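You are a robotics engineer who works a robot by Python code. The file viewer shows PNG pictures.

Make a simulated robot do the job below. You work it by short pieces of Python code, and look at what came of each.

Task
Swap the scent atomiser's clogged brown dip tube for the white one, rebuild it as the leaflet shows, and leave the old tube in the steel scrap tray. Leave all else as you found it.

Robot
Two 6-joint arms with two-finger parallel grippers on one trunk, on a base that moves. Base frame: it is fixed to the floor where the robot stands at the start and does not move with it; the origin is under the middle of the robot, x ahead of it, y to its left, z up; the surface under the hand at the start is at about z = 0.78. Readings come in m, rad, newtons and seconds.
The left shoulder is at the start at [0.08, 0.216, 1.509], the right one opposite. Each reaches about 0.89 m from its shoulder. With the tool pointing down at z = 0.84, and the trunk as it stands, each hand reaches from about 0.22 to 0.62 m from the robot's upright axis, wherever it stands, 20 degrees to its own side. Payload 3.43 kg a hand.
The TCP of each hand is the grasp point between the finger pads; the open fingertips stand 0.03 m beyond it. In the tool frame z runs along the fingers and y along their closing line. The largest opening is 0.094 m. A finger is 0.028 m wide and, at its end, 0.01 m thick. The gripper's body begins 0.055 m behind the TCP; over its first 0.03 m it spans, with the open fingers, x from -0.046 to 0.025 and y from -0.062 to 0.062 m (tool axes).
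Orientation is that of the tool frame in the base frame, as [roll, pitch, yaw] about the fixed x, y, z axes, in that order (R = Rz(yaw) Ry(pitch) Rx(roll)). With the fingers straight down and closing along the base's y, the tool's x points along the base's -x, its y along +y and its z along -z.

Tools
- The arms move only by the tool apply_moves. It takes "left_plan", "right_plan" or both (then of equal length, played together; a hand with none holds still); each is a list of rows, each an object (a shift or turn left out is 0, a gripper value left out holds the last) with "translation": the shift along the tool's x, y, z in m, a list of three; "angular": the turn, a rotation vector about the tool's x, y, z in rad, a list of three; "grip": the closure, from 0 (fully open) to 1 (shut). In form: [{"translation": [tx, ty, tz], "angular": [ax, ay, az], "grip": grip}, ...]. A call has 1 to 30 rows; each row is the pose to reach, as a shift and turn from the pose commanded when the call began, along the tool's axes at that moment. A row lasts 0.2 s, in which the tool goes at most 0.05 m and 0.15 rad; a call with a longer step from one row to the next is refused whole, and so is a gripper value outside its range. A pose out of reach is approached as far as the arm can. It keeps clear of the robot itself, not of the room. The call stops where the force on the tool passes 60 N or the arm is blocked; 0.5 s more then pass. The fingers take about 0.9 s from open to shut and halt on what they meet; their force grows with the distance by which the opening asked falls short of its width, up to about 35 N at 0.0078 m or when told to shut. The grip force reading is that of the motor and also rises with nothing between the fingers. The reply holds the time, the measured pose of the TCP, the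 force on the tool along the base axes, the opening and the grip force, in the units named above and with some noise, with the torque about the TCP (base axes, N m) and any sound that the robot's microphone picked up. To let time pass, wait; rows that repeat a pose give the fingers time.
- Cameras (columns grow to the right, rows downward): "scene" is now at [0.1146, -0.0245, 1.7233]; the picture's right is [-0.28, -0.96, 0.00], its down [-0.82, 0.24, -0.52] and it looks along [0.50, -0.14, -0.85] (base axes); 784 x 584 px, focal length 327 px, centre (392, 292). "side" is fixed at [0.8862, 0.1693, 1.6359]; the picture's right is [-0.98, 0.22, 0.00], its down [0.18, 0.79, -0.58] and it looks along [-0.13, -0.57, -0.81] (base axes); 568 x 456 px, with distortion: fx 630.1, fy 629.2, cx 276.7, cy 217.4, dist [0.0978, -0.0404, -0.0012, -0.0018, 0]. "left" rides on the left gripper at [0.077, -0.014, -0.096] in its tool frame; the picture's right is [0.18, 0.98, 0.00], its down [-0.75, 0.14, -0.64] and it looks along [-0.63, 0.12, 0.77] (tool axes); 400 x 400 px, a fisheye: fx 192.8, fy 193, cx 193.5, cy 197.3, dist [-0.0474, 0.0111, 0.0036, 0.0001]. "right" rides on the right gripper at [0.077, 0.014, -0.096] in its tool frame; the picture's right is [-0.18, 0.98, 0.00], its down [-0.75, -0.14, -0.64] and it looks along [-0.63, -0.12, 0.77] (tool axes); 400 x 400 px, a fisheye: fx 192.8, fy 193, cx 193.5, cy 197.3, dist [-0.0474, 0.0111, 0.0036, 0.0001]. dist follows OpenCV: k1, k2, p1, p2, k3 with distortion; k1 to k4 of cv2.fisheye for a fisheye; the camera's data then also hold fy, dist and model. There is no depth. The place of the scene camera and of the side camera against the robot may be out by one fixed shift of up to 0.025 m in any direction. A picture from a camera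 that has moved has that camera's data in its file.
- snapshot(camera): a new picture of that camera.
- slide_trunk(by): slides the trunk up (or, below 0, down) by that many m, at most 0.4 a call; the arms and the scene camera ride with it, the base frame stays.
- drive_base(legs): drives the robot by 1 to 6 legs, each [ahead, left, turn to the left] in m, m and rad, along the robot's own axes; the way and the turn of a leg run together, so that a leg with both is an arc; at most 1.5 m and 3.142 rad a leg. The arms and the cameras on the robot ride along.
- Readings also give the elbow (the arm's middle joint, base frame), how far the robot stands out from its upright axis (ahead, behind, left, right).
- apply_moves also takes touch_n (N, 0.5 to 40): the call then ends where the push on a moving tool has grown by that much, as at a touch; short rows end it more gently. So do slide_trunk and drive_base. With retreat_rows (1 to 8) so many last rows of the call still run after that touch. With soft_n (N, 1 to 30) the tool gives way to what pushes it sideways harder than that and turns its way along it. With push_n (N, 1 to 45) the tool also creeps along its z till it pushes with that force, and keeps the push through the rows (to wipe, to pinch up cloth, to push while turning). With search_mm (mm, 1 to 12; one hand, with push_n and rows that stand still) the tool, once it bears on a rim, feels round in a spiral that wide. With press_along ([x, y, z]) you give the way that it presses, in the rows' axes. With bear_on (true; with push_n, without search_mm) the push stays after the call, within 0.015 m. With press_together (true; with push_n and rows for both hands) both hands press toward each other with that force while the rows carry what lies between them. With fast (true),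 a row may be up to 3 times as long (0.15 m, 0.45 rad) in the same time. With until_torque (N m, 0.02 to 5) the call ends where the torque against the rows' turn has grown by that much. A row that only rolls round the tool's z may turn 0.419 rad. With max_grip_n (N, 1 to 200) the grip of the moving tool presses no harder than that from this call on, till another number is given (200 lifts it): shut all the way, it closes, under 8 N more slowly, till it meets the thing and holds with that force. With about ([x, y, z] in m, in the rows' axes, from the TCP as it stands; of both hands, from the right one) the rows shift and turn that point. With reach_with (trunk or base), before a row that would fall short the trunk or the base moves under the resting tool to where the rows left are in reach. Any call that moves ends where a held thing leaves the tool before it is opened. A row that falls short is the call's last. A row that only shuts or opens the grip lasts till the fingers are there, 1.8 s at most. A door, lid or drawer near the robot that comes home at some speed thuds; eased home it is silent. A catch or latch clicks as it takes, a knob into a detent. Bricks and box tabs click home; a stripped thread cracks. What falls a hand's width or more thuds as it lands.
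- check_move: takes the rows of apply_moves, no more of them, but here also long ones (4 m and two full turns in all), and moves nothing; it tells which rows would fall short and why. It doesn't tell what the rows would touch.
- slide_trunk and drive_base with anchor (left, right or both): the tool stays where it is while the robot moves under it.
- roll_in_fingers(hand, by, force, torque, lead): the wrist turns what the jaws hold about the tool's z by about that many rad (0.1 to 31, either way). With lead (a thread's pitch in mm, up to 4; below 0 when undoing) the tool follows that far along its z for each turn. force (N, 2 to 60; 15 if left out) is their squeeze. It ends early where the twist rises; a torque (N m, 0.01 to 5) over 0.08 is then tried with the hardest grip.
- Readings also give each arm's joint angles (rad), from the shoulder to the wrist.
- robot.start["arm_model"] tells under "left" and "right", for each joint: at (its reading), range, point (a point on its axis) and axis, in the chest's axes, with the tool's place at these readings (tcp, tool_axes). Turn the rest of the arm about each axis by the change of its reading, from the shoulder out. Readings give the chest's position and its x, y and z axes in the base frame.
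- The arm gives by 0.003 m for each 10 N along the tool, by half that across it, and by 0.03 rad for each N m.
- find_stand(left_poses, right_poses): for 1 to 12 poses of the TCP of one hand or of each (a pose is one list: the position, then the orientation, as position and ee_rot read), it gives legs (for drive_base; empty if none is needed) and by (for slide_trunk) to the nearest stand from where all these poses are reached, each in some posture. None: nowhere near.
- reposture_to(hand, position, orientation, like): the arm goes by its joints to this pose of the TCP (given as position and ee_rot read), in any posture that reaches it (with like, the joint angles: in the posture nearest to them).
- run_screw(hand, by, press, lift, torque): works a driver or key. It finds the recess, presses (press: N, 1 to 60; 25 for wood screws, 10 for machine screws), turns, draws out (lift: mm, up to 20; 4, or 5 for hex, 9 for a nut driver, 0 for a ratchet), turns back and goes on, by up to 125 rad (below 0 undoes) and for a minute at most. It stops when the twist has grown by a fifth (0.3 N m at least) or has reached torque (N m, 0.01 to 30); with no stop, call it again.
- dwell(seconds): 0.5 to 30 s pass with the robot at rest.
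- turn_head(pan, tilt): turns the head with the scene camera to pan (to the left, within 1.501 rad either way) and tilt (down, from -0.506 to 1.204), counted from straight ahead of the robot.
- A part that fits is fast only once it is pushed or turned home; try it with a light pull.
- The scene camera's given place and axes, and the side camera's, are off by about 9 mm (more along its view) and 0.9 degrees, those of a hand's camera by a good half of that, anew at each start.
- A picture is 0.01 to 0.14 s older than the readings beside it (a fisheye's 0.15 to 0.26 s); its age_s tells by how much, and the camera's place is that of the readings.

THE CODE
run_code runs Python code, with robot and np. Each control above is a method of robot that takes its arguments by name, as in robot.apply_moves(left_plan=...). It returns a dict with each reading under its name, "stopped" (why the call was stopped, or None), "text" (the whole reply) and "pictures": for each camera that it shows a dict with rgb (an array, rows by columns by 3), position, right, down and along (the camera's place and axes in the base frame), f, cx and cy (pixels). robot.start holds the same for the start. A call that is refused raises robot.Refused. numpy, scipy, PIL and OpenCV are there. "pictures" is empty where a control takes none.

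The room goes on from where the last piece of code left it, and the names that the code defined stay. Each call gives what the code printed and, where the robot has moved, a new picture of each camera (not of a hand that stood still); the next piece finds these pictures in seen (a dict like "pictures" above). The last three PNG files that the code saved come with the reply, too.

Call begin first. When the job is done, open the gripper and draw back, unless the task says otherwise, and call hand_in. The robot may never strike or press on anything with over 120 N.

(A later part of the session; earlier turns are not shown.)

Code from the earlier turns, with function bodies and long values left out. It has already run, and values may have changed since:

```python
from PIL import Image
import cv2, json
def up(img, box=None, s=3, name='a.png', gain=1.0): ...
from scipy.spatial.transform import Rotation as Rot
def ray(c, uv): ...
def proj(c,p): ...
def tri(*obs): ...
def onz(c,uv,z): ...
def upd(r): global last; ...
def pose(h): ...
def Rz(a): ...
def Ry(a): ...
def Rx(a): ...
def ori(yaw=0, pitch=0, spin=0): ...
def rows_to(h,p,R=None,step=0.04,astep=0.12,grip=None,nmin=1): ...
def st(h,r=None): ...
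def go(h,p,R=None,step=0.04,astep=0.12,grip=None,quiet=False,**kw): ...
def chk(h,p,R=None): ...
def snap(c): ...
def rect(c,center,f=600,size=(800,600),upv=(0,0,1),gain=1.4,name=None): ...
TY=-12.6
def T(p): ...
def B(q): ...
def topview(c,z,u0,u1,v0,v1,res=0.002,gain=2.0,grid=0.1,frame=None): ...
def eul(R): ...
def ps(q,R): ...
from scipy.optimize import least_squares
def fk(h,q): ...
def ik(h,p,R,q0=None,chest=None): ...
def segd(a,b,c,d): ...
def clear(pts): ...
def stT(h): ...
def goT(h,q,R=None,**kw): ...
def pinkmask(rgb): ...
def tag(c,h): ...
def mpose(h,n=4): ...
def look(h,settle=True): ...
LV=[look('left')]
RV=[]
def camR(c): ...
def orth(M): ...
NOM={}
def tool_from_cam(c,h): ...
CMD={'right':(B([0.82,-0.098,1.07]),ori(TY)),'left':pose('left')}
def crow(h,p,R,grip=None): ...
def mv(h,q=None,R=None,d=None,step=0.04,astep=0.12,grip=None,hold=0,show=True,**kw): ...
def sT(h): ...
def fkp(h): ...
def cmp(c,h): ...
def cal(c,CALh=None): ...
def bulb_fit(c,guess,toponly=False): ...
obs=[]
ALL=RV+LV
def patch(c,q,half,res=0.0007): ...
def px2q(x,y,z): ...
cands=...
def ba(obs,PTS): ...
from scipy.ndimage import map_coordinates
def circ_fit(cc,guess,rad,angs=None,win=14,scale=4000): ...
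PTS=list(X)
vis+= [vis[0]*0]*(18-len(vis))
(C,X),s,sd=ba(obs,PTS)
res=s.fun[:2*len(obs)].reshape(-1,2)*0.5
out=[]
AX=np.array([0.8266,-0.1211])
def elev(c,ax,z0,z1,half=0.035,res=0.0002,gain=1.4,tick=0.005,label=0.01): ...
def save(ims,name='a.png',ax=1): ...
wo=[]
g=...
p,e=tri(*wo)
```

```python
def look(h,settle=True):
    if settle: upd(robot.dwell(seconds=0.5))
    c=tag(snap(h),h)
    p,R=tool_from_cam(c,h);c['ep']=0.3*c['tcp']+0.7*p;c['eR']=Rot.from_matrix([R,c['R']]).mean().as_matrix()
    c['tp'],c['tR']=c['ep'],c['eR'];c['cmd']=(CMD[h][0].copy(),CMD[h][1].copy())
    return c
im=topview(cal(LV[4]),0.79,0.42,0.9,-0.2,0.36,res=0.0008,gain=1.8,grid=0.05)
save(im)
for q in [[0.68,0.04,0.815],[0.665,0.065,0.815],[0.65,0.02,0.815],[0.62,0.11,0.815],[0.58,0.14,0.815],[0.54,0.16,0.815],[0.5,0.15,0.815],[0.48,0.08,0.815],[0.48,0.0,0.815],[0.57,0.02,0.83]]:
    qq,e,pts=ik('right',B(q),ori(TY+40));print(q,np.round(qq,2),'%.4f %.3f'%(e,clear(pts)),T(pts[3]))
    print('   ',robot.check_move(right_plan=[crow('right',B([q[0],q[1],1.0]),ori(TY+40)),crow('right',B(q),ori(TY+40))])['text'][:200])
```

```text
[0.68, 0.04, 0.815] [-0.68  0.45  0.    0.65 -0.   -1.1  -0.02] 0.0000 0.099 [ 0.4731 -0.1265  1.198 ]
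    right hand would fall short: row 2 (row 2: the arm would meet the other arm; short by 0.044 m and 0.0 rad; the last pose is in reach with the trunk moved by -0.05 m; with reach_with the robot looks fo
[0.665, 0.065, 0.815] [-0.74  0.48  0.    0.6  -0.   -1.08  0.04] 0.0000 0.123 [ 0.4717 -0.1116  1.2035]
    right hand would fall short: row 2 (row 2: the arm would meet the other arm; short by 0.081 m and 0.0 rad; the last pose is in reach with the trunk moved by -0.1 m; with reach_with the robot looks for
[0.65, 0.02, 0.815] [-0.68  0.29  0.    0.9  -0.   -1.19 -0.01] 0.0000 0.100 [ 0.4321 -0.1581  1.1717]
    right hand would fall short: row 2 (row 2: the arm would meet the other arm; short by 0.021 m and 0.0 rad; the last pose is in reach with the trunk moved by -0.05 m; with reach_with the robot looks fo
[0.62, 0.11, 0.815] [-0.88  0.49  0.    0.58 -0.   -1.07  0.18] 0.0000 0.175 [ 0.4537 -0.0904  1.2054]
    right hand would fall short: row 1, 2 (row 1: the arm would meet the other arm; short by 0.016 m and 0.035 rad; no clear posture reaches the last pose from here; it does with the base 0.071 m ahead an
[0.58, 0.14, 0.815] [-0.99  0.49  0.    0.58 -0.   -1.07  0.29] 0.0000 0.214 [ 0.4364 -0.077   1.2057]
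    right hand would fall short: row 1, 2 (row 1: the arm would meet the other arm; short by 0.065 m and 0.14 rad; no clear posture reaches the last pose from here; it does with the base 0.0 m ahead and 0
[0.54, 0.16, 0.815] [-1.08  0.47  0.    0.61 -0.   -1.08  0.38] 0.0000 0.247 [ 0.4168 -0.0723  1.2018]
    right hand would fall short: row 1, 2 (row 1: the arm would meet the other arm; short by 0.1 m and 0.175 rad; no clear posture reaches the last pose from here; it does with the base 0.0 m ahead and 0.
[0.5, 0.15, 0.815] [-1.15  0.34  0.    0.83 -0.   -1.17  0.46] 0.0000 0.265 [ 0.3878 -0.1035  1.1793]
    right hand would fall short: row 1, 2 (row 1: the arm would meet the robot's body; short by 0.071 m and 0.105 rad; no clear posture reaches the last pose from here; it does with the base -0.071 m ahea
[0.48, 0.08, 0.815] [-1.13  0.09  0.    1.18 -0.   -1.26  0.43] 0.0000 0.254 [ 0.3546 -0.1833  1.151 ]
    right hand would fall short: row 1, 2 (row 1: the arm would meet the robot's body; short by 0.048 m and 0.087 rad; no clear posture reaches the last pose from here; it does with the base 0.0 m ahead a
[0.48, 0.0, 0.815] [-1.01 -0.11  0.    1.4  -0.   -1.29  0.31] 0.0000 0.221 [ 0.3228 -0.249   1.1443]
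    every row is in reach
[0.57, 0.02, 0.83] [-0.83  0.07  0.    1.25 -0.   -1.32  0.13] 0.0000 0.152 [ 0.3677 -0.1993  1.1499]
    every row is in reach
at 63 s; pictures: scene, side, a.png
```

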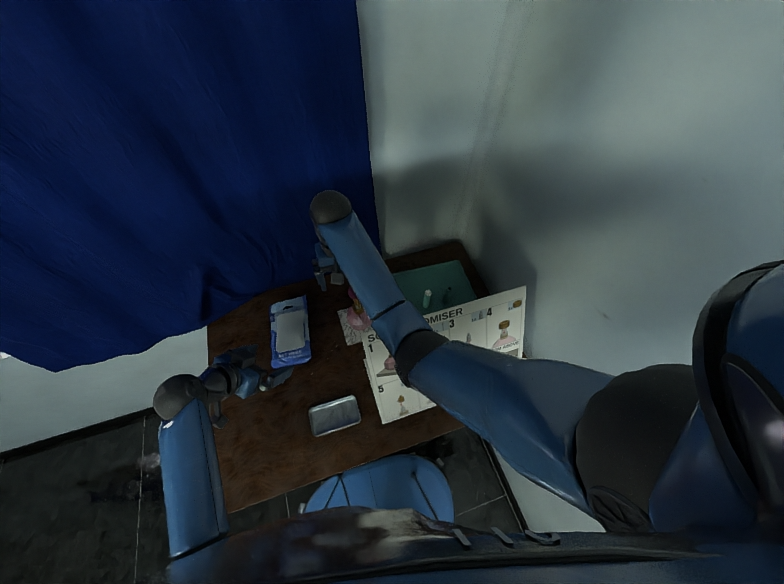

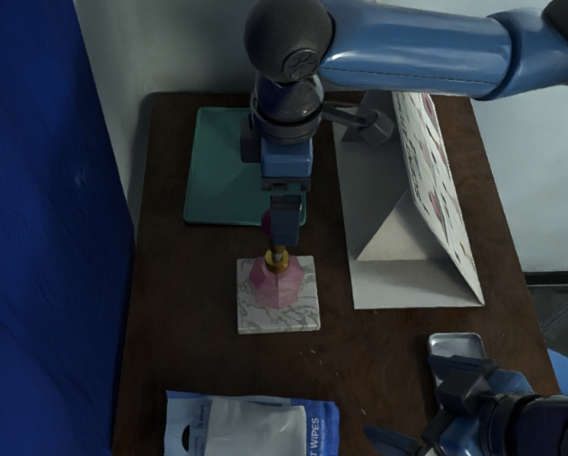

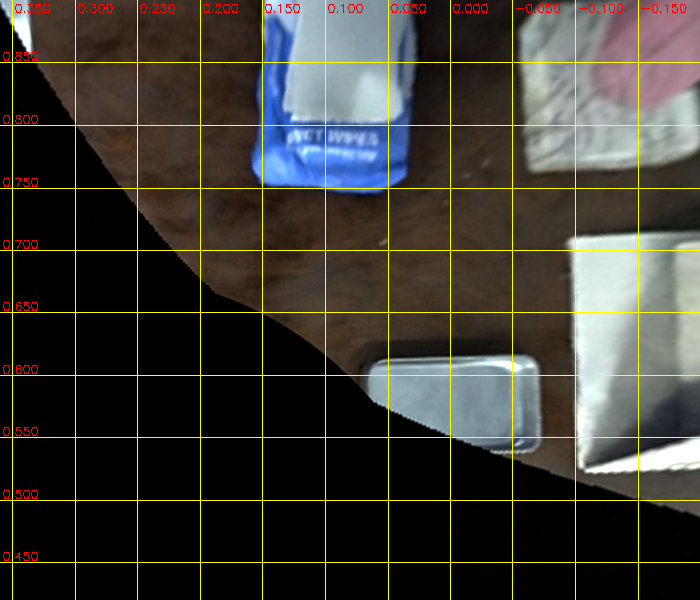

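```python
PARK=([0.72,0.30,1.02],ori(TY-35,40))
OBS=([0.765,-0.005,0.955],ori(TY-58,55))
print(robot.check_move(left_plan=[crow('left',B(PARK[0]),PARK[1])])['text'])
mv('left',*PARK)
c=look('left');LV.append(c)
for q in [[0.65,0.085,0.825],[0.70,0.03,0.815],[0.65,0.005,0.812],[0.585,0.115,0.815],[0.60,0.12,0.815],[0.575,0.0,0.83]]:
    qq,e,pts=ik('right',B(q),ori(TY));print(q,np.round(qq,2),'%.4f %.3f'%(e,clear(pts)))
    print('   ',robot.check_move(right_plan=[crow('right',B([q[0],q[1],1.0]),ori(TY)),crow('right',B(q),ori(TY))])['text'][:200])
a=rect(cal(LV[4]),B([0.66,-0.1,0.98]),f=500,size=(500,500));b=rect(cal(c),B([0.66,-0.1,0.98]),f=900,size=(500,500))
save([a['rgb'],b['rgb']])
```

```text
every row is in reach
left t=65.2 T [0.7199 0.3018 1.0182] cmd [0.72 0.3  1.02] dR [-0.001  0.002 -0.006] F [-0.6  0.5  0. ] M [ 0.03  0.01 -0.02] op 0.0939 gf 0.0
[0.65, 0.085, 0.825] [-0.79  0.46  0.    0.67  0.   -1.13  0.79] 0.0000 0.145
    every row is in reach
[0.7, 0.03, 0.815] [-0.63  0.51  0.    0.54  0.   -1.05  0.63] 0.0000 0.084
    every row is in reach
[0.65, 0.005, 0.812] [-0.66  0.26  0.    0.94  0.   -1.2   0.66] 0.0000 0.089
    every row is in reach
[0.585, 0.115, 0.815] [-0.95  0.39  0.    0.74 -0.   -1.13  0.95] 0.0000 0.197
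    every row is in reach
[0.6, 0.12, 0.815] [-0.93  0.46  0.    0.63 -0.   -1.09  0.93] 0.0000 0.192
    every row is in reach
[0.575, 0.0, 0.83] [-0.78  0.04  0.    1.29  0.   -1.33  0.78] 0.0000 0.136
    every row is in reach
at 66 s; pictures: scene, left, side, a.png
```

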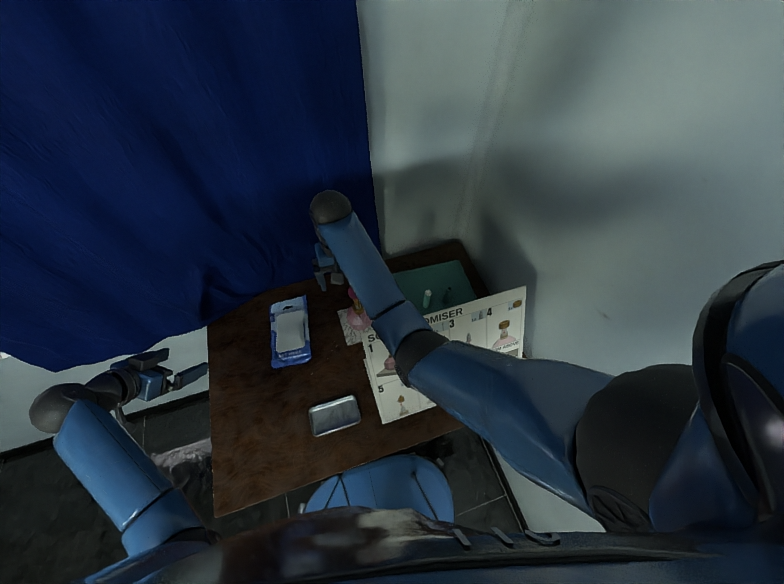

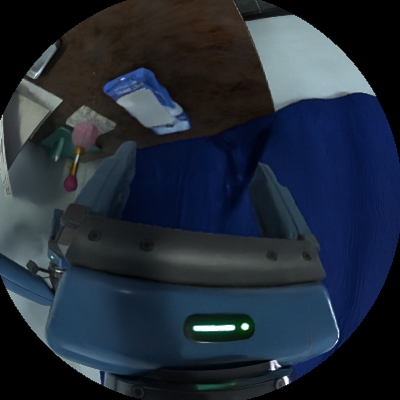

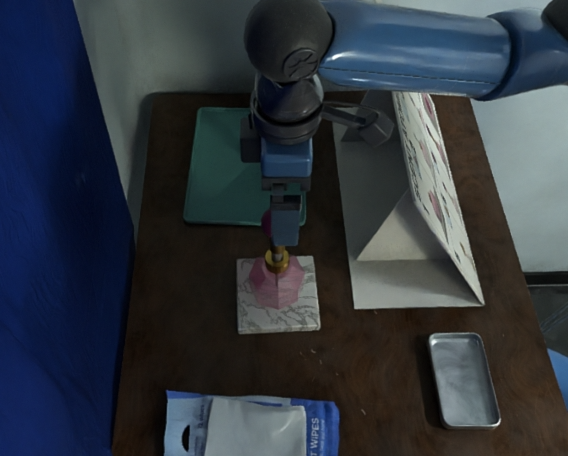

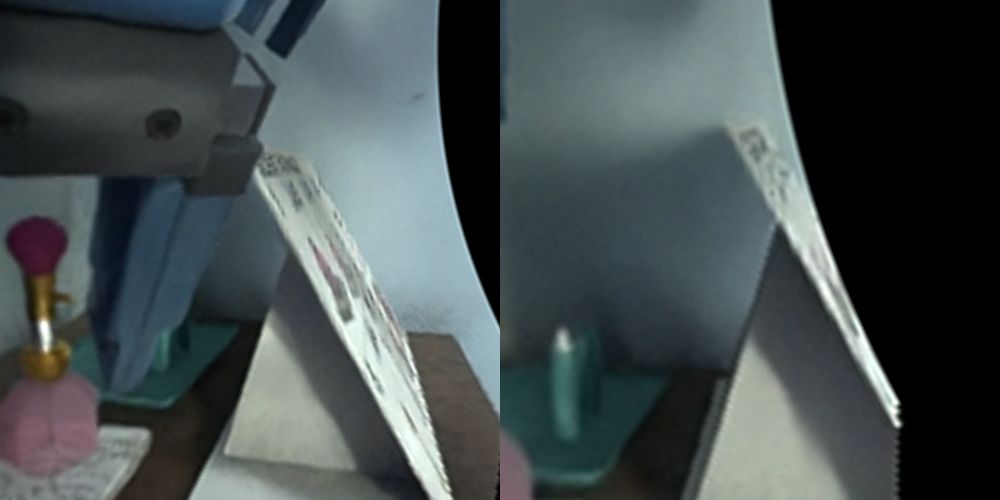

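```python
def onv(c,uv,v):
    o,d=ray(c,uv);o=T(o);d=T(d);return o+d*(v-o[1])/d[1]
print(onv(b,(225,125),-0.105),onv(a,(247,160),-0.105))
q=onv(b,(225,125),-0.105)
LT0=B([q[0],-0.10,q[2]]);LT1=B([q[0]+0.01,-0.54,q[2]])
mv('left',[0.74,0.08,1.0],ori(TY-50,48))
mv('left',*OBS)
mv('right',[AX[0],AX[1],1.04],ori(TY))
mv('right',[AX[0],AX[1],0.99],step=0.015,grip=0.25,hold=2)
cR=look('right');cL=look('left')
print(T(cR['ep']),T(cL['ep']))
save([elev(cL,AX,0.86,1.04,half=0.07),cv2.resize(rect(cal(cR),B([AX[0],AX[1],0.975]),f=500,size=(600,600),gain=1.8)['rgb'],(900,900))])
```

```text
[ 0.6733 -0.105   1.0435] [ 0.6632 -0.105   1.034 ]
left t=67.5 T [0.7397 0.0806 0.9987] cmd [0.74 0.08 1.  ] dR [-0.005 -0.001  0.001] F [-0.3  0.2  0.4] M [-0.01 -0.   -0.04] op 0.0939 gf 0.1
left t=69.0 T [ 0.7662 -0.0043  0.9541] cmd [ 0.765 -0.005  0.955] dR [ 0.001 -0.001 -0.001] F [-0.6 -0.8 -0.3] M [-0.02  0.04 -0.01] op 0.0939 gf 0.3
right t=70.0 T [ 0.8269 -0.1207  1.0393] cmd [ 0.8266 -0.1211  1.04  ] dR [0.001 0.001 0.001] F [ 0.1  0.1 -0.7] M [0.04 0.02 0.04] op 0.0944 gf 0.0
right t=71.3 T [ 0.8269 -0.1214  0.9904] cmd [ 0.8266 -0.1211  0.99  ] dR [0.001 0.001 0.001] F [-1.3  0.1 -0.4] M [0.01 0.02 0.  ] op 0.0708 gf 0.0
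[ 0.8267 -0.1223  0.9907] [ 0.7654 -0.0056  0.9538]
at 72 s; pictures: scene, right, left, side, a.png
```

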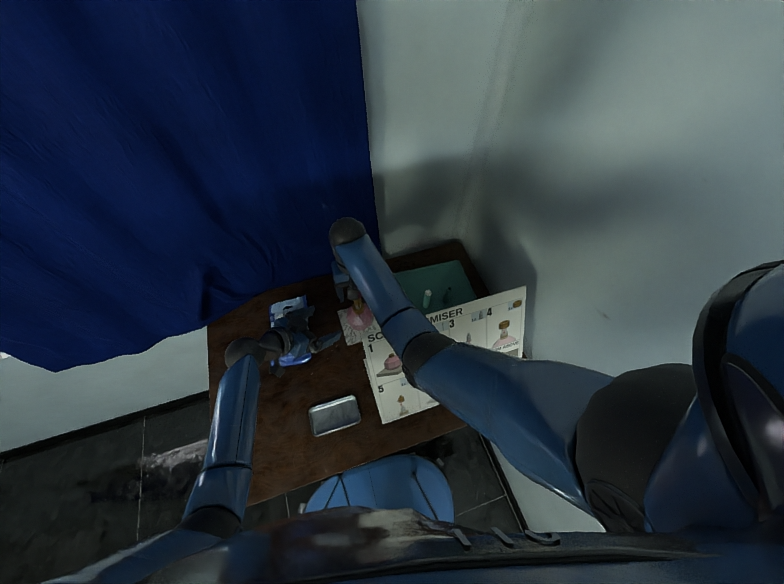

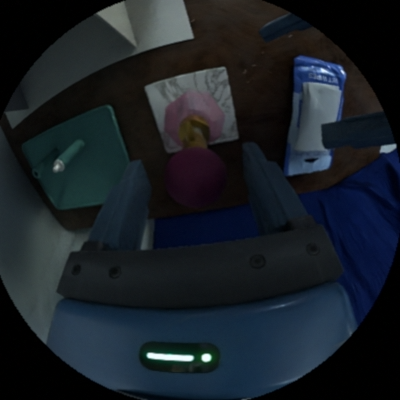

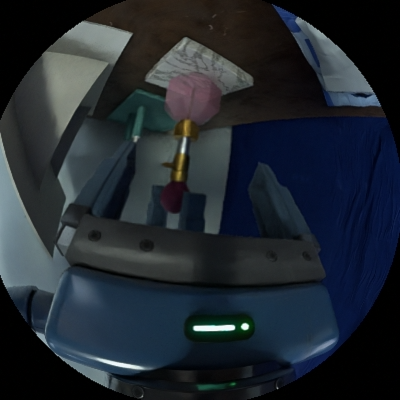

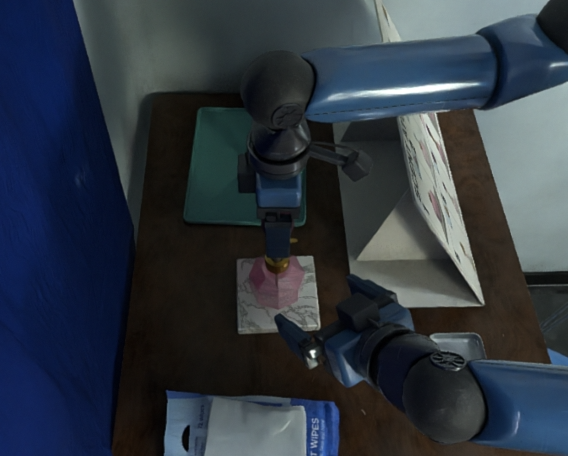

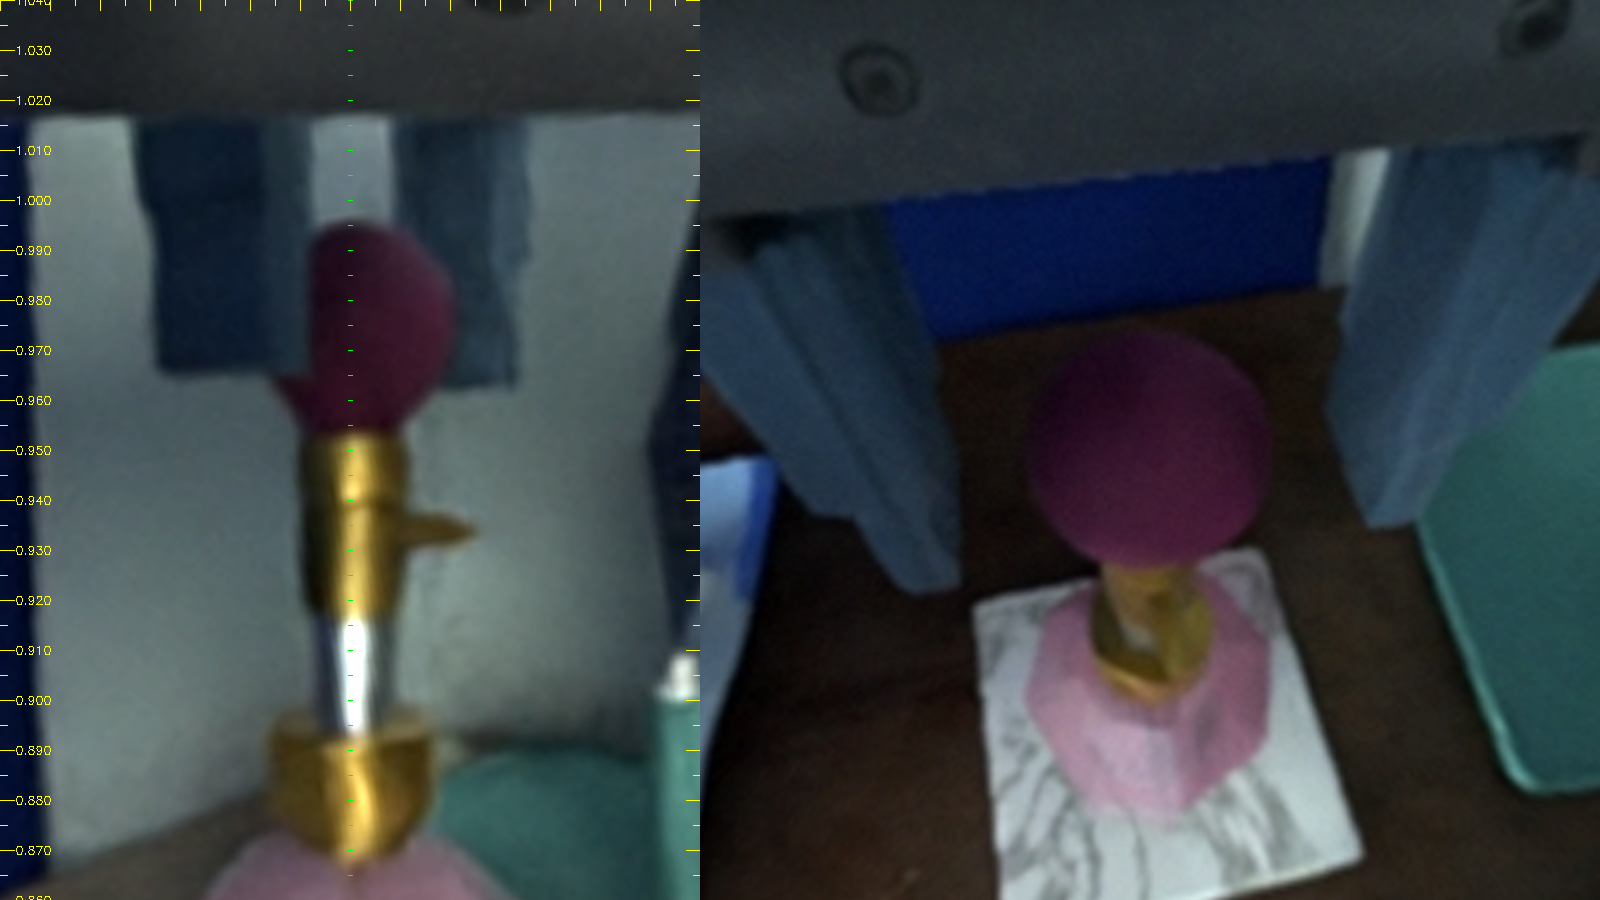

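```python
def grip(h,g,n=None,show=True):
    kw={} if n is None else {'max_grip_n':n}
    r=upd(robot.apply_moves(**{h+'_plan':[{'grip':g}]*3},**kw))
    if r['stopped']: print('!!',r['stopped']);CMD[h]=pose(h)
    if show:sT(h)
    return r
def mf(h,s=0.6):
    r=upd(robot.dwell(seconds=s));return T(r[h+'_mean force'])
def sounds(r):
    for l in r['text'].split('\n'):
        if any(w in l for w in('sound','heard','click','thud','micro')):print('   >>',l)
mv('right',[AX[0],AX[1],0.985],step=0.015)
print(mf('right'))
r=grip('right',1.0,18);print(mf('right'))
S_before=snap('side');cL0=look('left');REF={'bulb':look('right')}
for i in range(5):
    r=mv('right',d=[0,0,0.001],hold=3,show=False);sounds(r);print(T(r['right_position']),T(r['right_mean force']),r['right_opening'])
    if T(r['right_mean force'])[2]<-9:break
cL=look('left')
save([elev(cL0,AX,0.77,1.0,half=0.07,res=0.00025),elev(cL,AX,0.77,1.0,half=0.07,res=0.00025)])
```

```text
right t=72.8 T [ 0.8266 -0.1218  0.9851] cmd [ 0.8266 -0.1211  0.985 ] dR [0.001 0.001 0.001] F [ 0.1  0.6 -0.3] M [-0.02 -0.01  0.02] op 0.0708 gf 0.1
[-0.2138  0.0854  0.17  ]
right t=75.8 T [ 0.8253 -0.1209  0.9846] cmd [ 0.8266 -0.1211  0.985 ] dR [0.003 0.003 0.001] F [-0.7  0.5  1. ] M [ 0.06 -0.02  0.  ] op 0.0406 gf 15.9
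[-0.1635 -0.2312  1.3   ]
[ 0.825  -0.1208  0.9846] [ 0.9091 -0.1247 -1.32  ] 0.0406
[ 0.8253 -0.1209  0.9846] [ 0.1226 -0.0443 -3.57  ] 0.0406
[('heard', 'pop')]
   >> heard: pop
[ 0.8259 -0.1218  0.9883] [ 0.3649 -0.3488  0.09  ] 0.0406
[ 0.8259 -0.1217  0.9887] [ 0.1814 -0.2156  0.23  ] 0.0406
[ 0.8274 -0.1222  0.9892] [-0.2937 -0.1989 -0.27  ] 0.0406
at 82 s; pictures: scene, right, side, a.png
```

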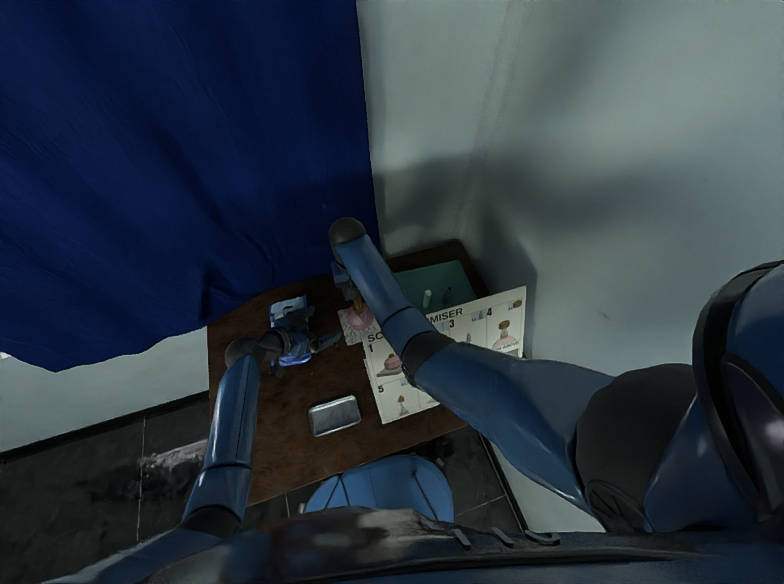

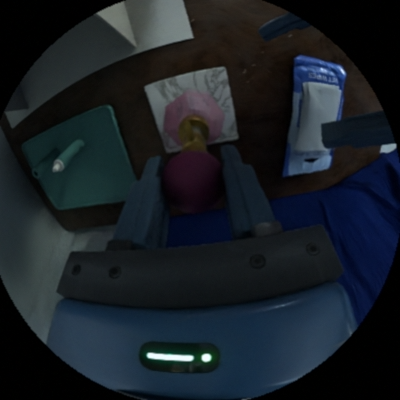

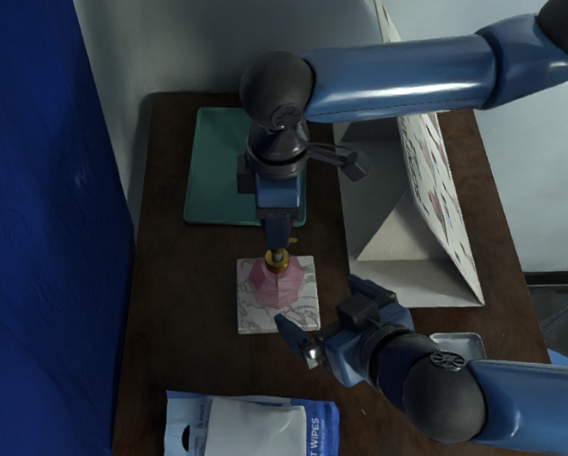

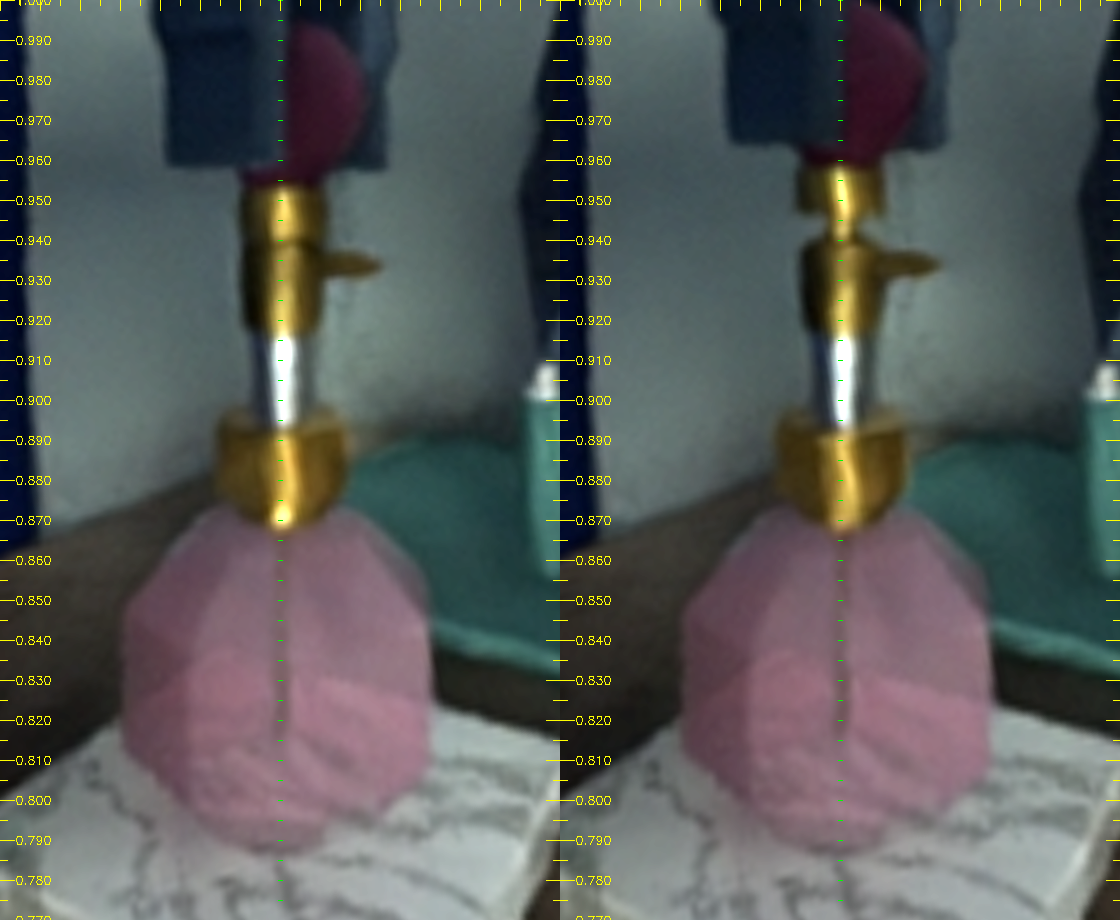

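```python
mv('right',[AX[0],AX[1],1.012],step=0.005)
cL=look('left');REF['bulb_up']=look('right');REF['bulb_upL']=cL
save([elev(cL,AX,0.86,1.02,half=0.05)])
mv('right',[AX[0],AX[1],1.06],step=0.02)
mv('left',[0.74,0.08,1.0],ori(TY-50,48))
mv('left',*PARK)
```

```text
right t=83.7 T [ 0.8272 -0.1211  1.0118] cmd [ 0.8266 -0.1211  1.012 ] dR [0.003 0.003 0.001] F [-0.2 -1.   0. ] M [ 0.05  0.   -0.01] op 0.0406 gf 15.8
right t=85.8 T [ 0.8279 -0.1206  1.061 ] cmd [ 0.8266 -0.1211  1.06  ] dR [0.001 0.003 0.001] F [ 0.3  0.7 -0.2] M [ 0.02 -0.02  0.01] op 0.0406 gf 15.9
left t=87.4 T [0.739  0.0806 0.9975] cmd [0.74 0.08 1.  ] dR [ 0.001 -0.004 -0.002] F [0.  0.3 0.7] M [-0.04 -0.02  0.04] op 0.0939 gf 0.0
left t=89.2 T [0.7211 0.3012 1.0188] cmd [0.72 0.3  1.02] dR [-0.     0.     0.001] F [-0.6 -0.7  0. ] M [ 0.01 -0.01 -0.02] op 0.0939 gf 0.2
at 89 s; pictures: scene, right, left, side, a.png
```

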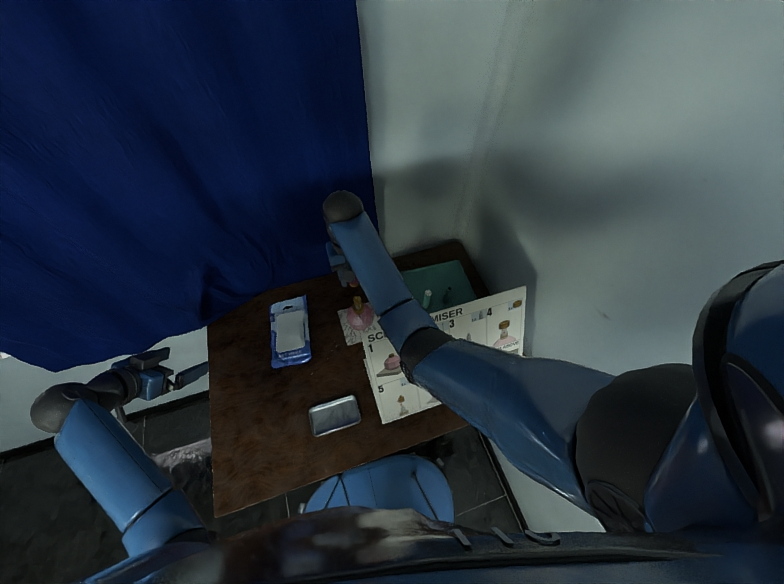

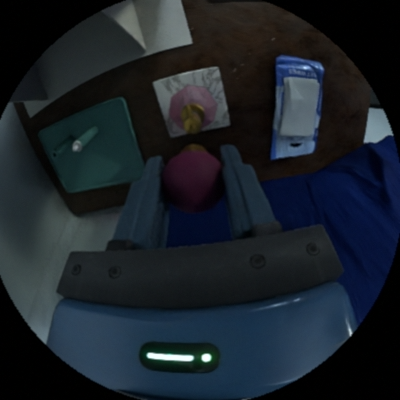

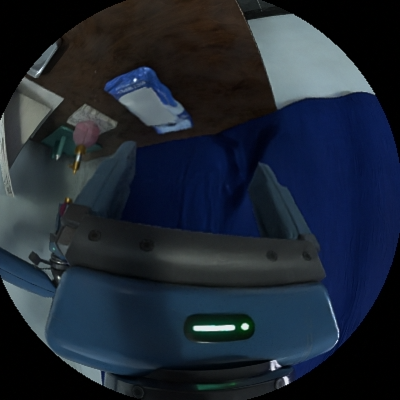

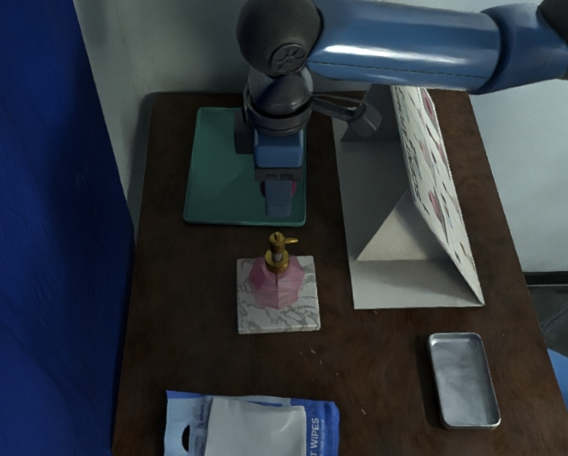

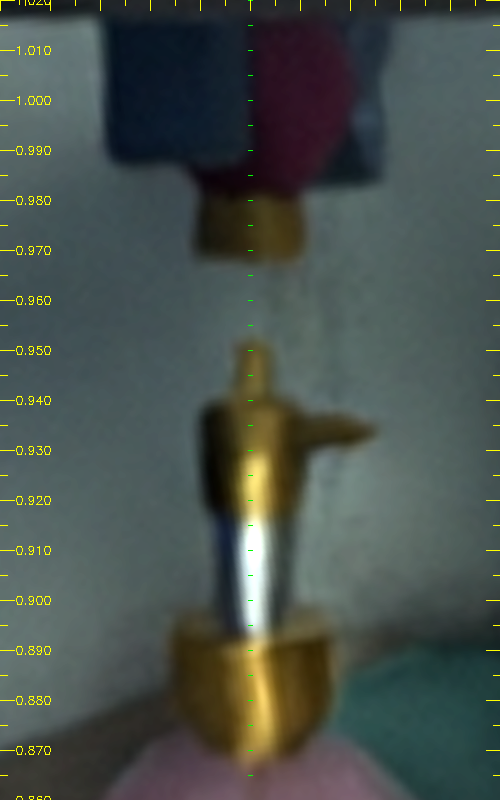

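```python
def creep(h,zmin,thr=1.2,dz=0.001,log=True):
    while T(CMD[h][0])[2]>zmin:
        r=mv(h,d=[0,0,-dz],hold=3,show=False);F=T(r[h+'_mean force'])
        if log:print('  z %.4f'%T(CMD[h][0])[2],'read %.4f'%r[h+'_position'][2],np.round(F,2),r[h+'_opening'])
        if F[2]>thr or r['stopped']: return True
    return False
SP={'bulb':[0.652,0.09],'head':[0.70,0.03],'collar':[0.65,0.005],'pump':[0.585,0.12]}
mv('right',[0.78,0.02,1.04],step=0.03)
mv('right',[*SP['bulb'],0.97],step=0.03)
mv('right',[*SP['bulb'],0.86],step=0.025)
mv('right',[*SP['bulb'],0.837],step=0.008,touch_n=4)
ok=creep('right',0.818)
print(ok)
```

```text
right t=90.9 T [0.7818 0.0206 1.0404] cmd [0.78 0.02 1.04] dR [-0.004  0.    -0.   ] F [ 0.5  0.7 -0.3] M [ 0.    0.   -0.02] op 0.0406 gf 15.9
right t=92.5 T [0.6515 0.0908 0.9712] cmd [0.652 0.09  0.97 ] dR [-0.004  0.    -0.   ] F [-0.3  0.6 -0.8] M [-0.01 -0.01  0.  ] op 0.0406 gf 15.6
right t=94.0 T [0.6514 0.0917 0.8602] cmd [0.652 0.09  0.86 ] dR [-0.004  0.    -0.   ] F [ 0.5 -0.8 -0.5] M [0.01 0.   0.01] op 0.0406 gf 15.9
right t=95.3 T [0.6519 0.091  0.837 ] cmd [0.652 0.09  0.837] dR [-0.004  0.    -0.   ] F [0.4 0.6 0.2] M [-0.02  0.02  0.02] op 0.0406 gf 16.4
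  z 0.8360 read 0.8360 [-0.28  0.4  -0.41] 0.0406
  z 0.8350 read 0.8358 [ 0.14  0.03 -0.04] 0.0406
  z 0.8340 read 0.8341 [-0.07  0.33 -0.03] 0.0406
  z 0.8330 read 0.8345 [ 0.18 -0.08 -0.38] 0.0406
  z 0.8320 read 0.8324 [ 0.14 -0.15  0.14] 0.0406
  z 0.8310 read 0.8321 [-0.08  0.23 -0.09] 0.0406
  z 0.8300 read 0.8311 [-0.19 -0.17 -0.59] 0.0406
  z 0.8290 read 0.8300 [ 0.24 -0.2  -0.28] 0.0406
  z 0.8280 read 0.8291 [ 0.11 -0.31 -0.44] 0.0406
  z 0.8270 read 0.8276 [ 0.07  0.41 -0.17] 0.0406
  z 0.8260 read 0.8271 [-0.44 -0.34  2.6 ] 0.0406
True
at 105 s; pictures: scene, right, side
```

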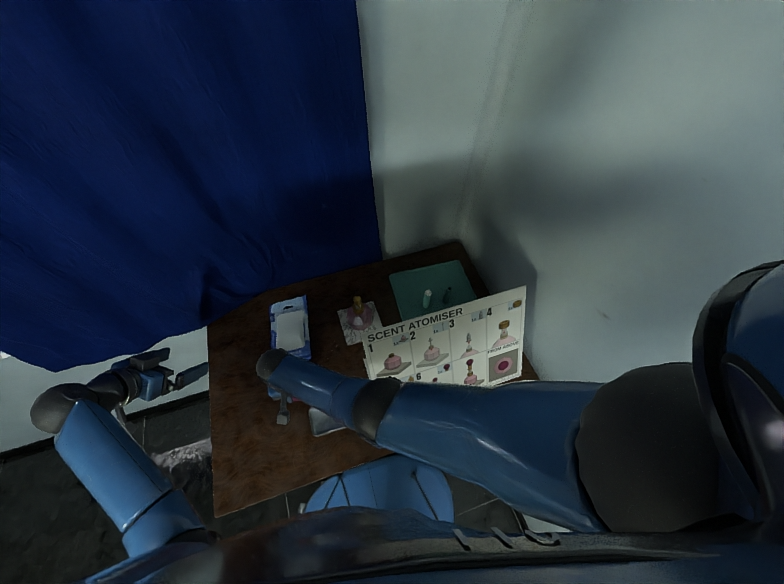

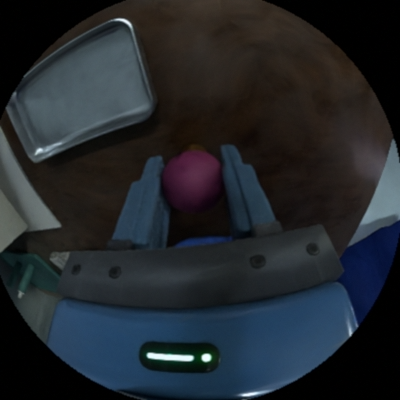

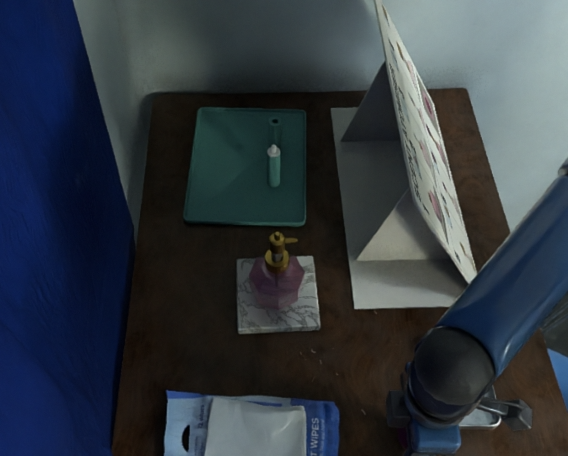

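```python
def G(w): return float(np.clip(1-w/0.0944,0,1))
def release(h,w0,w1,n=8):
    rows=[{'grip':G(w0-0.002+(w1-w0+0.002)*(i+1)/n)} for i in range(n)]
    r=upd(robot.apply_moves(**{h+'_plan':rows}));sounds(r);sT(h)
    if r['stopped']: print('!!',r['stopped']);CMD[h]=pose(h)
PUT={}
mv('right',d=[0,0,0.0005],hold=2)
PUT['bulb']=(T(CMD['right'][0]),look('right'))
release('right',0.0406,0.064)
c1=look('right')
mv('right',d=[0,0,0.06],step=0.015)
c2=look('right')
up(np.hstack([c['rgb'][80:260,110:290] for c in (PUT['bulb'][1],c1,c2)]),None,3,'a.png',1.6)
```

```text
right t=105.9 T [0.651  0.0908 0.8271] cmd [0.652  0.09   0.8265] dR [-0.002  0.002 -0.   ] F [-0.5  0.1  0.4] M [-0.05  0.01  0.  ] op 0.0406 gf 16.1
right t=108.6 T [0.6514 0.0914 0.8253] cmd [0.652  0.09   0.8265] dR [-0.001  0.003 -0.001] F [-0.3  1.1  0.4] M [ 0.   -0.05 -0.03] op 0.0635 gf 0.1
right t=110.4 T [0.6522 0.0896 0.8871] cmd [0.652  0.09   0.8865] dR [-0.001  0.003 -0.001] F [-0.5  1.  -0.1] M [0.02 0.03 0.  ] op 0.0635 gf 0.1
at 111 s; pictures: scene, right, side, a.png
```

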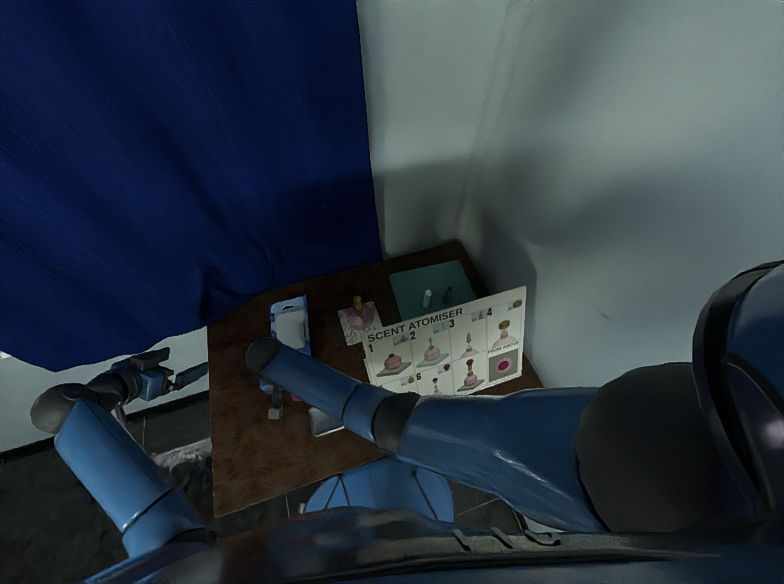

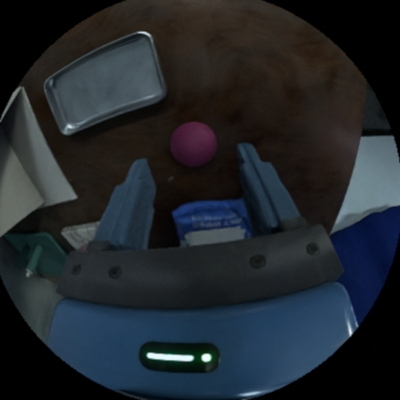

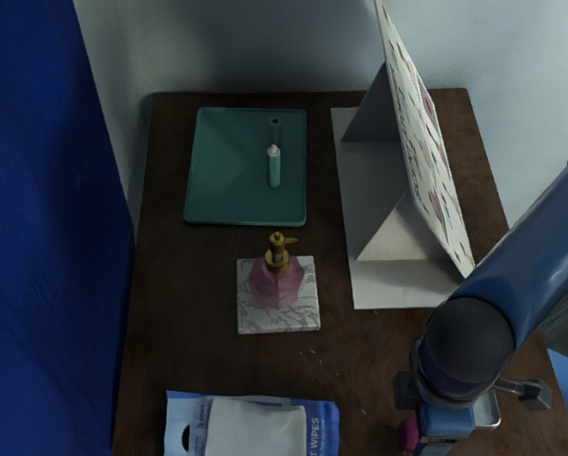

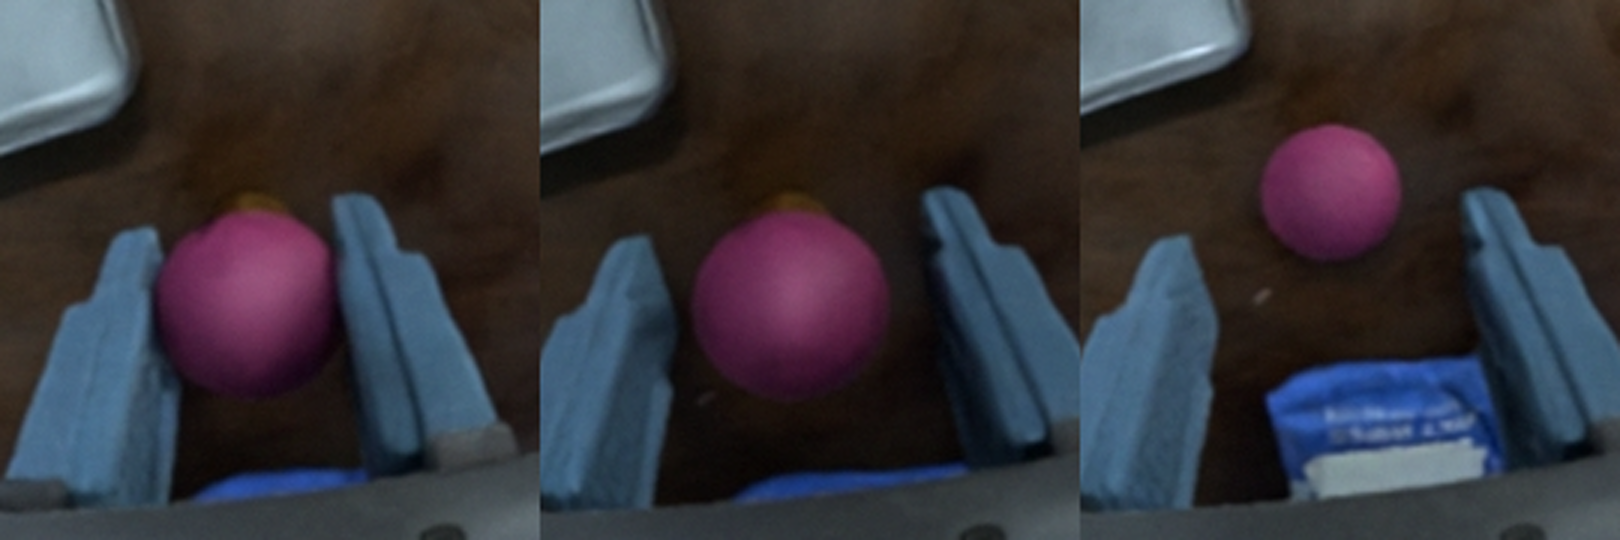

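```python
def to_obs():
    mv('left',[0.74,0.08,1.0],ori(TY-50,48),show=False);mv('left',*OBS)
def to_park():
    mv('left',[0.74,0.08,1.0],ori(TY-50,48),show=False);mv('left',*PARK)
def spot_to_axis(z=1.02):
    q=T(CMD['right'][0])
    mv('right',[q[0],q[1],0.95],step=0.025,show=False)
    mv('right',[0.78,0.02,1.02],step=0.03,show=False)
    mv('right',[AX[0],AX[1],z],step=0.03)
def axis_to_spot(s,z=0.86):
    mv('right',[AX[0],AX[1],1.02],step=0.02,show=False)
    mv('right',[0.78,0.02,1.02],step=0.03,show=False)
    mv('right',[*s,0.95],step=0.03,show=False)
    mv('right',[*s,z],step=0.025)
def both(z0,z1,zc,name='a.png'):
    cR=look('right');cL=look('left',settle=False)
    e=elev(cL,AX,z0,z1,half=0.05);H=e.shape[0]
    save([e,rect(cal(cR),B([AX[0],AX[1],zc]),f=1.3*H,size=(H,H),gain=1.8)['rgb']],name)
    return cR,cL
spot_to_axis();to_obs()
mv('right',[AX[0],AX[1],0.948],step=0.015,grip=G(0.045),hold=2)
cR,cL=both(0.86,1.0,0.93)
```

```text
right t=115.1 T [ 0.828  -0.121   1.0202] cmd [ 0.8266 -0.1211  1.02  ] dR [-0.003  0.003 -0.001] F [-0.4  0.1  0.7] M [-0.02  0.01  0.  ] op 0.0635 gf 0.0
left t=118.0 T [ 0.7672 -0.0029  0.9569] cmd [ 0.765 -0.005  0.955] dR [-0.007  0.001  0.001] F [-0.6  0.3 -0.1] M [ 0.01 -0.02  0.  ] op 0.0939 gf 0.0
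right t=119.5 T [ 0.8265 -0.1212  0.9477] cmd [ 0.8266 -0.1211  0.948 ] dR [-0.007 -0.001 -0.   ] F [ 1.1 -0.5  0.1] M [-0.01  0.04 -0.04] op 0.045 gf 0.0
at 120 s; pictures: scene, right, left, side, a.png
```

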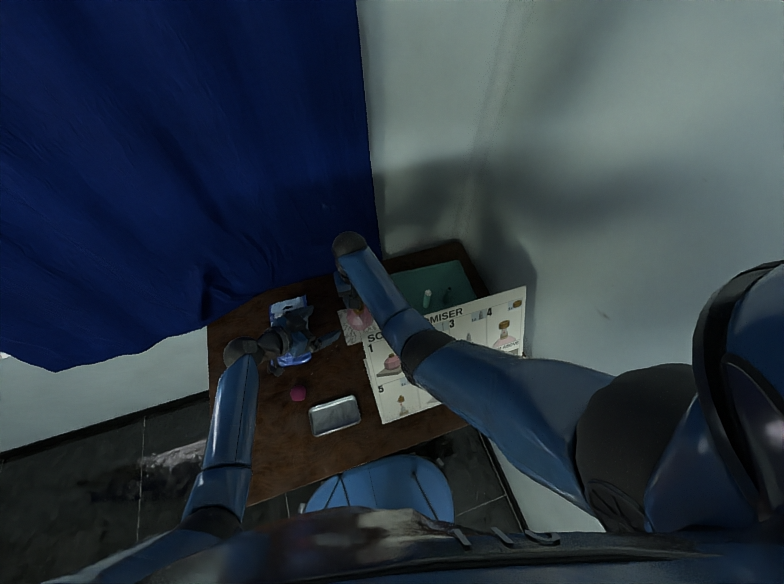

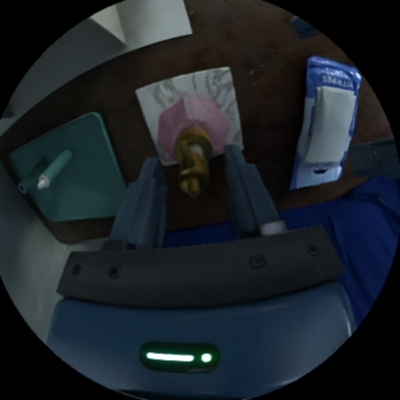

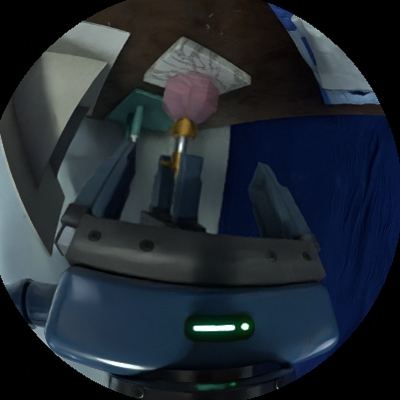

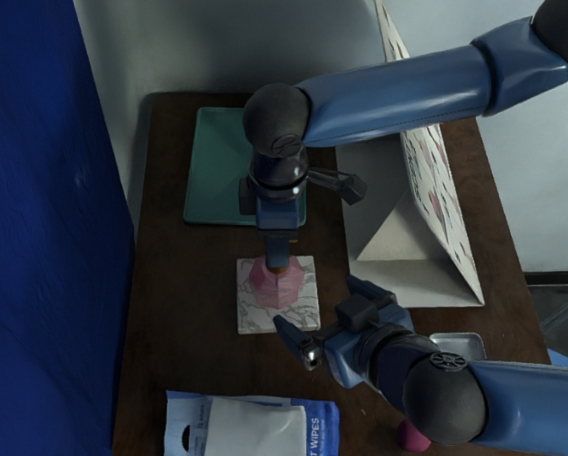

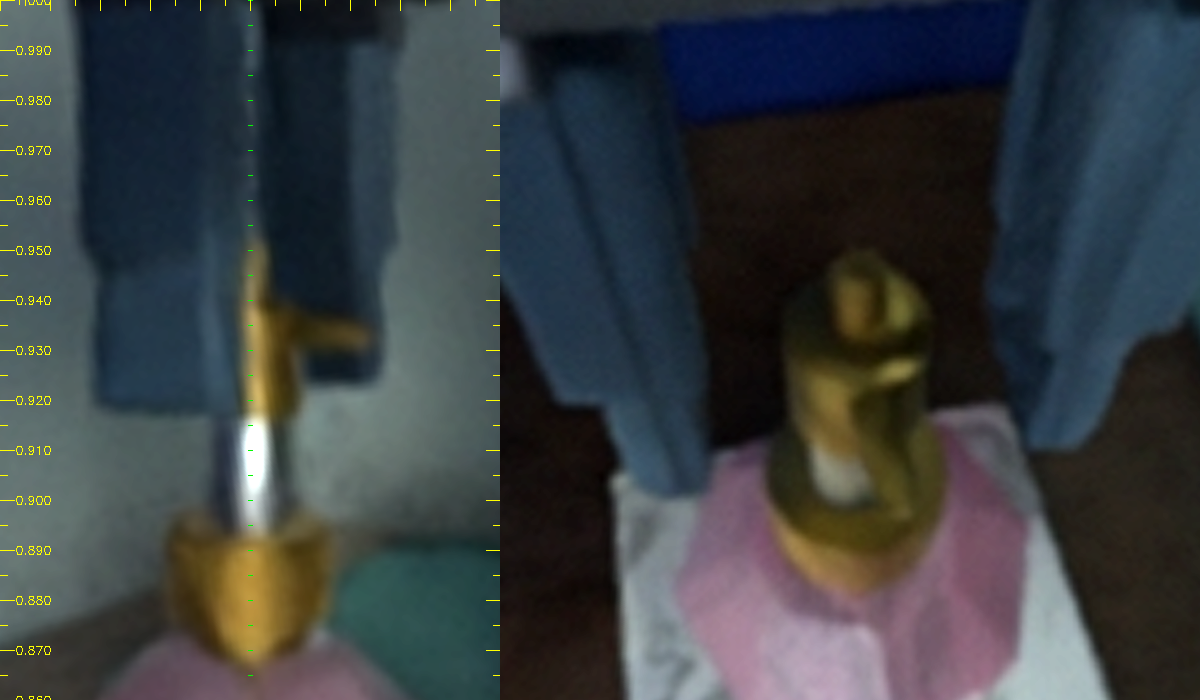

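```python
def pull(h,n=8,lim=9,dz=0.001):
    for i in range(n):
        r=mv(h,d=[0,0,dz],hold=3,show=False);F=T(r[h+'_mean force']);print('  z %.4f'%T(CMD[h][0])[2],'read %.4f'%r[h+'_position'][2],np.round(F,2),r[h+'_opening'])
        if F[2]<-lim or r['stopped']:return False
    return True
r=grip('right',1.0,18);print(mf('right'))
cL0=look('left');REF['head']=look('right')
ok=pull('right',6)
cL=look('left')
save([elev(cL0,AX,0.77,1.0,half=0.07,res=0.00025),elev(cL,AX,0.77,1.0,half=0.07,res=0.00025)])
```

```text
right t=122.0 T [ 0.827  -0.1213  0.9482] cmd [ 0.8266 -0.1211  0.948 ] dR [-0.007  0.001 -0.001] F [1.2 1.7 2.2] M [ 0.06 -0.01 -0.01] op 0.0205 gf 16.2
[0.3543 2.0363 0.67  ]
  z 0.9490 read 0.9482 [-0.19  0.76 -1.64] 0.0205
  z 0.9500 read 0.9482 [ 0.99  0.16 -4.12] 0.0205
  z 0.9510 read 0.9484 [ 1.5  -0.28 -5.92] 0.0205
  z 0.9520 read 0.9505 [ 0.81 -0.58 -6.54] 0.0205
  z 0.9530 read 0.9508 [ 0.9 -0.4 -6.5] 0.0205
  z 0.9540 read 0.9511 [ 1.13 -0.14 -6.24] 0.0205
at 130 s; pictures: scene, right, side, a.png
```

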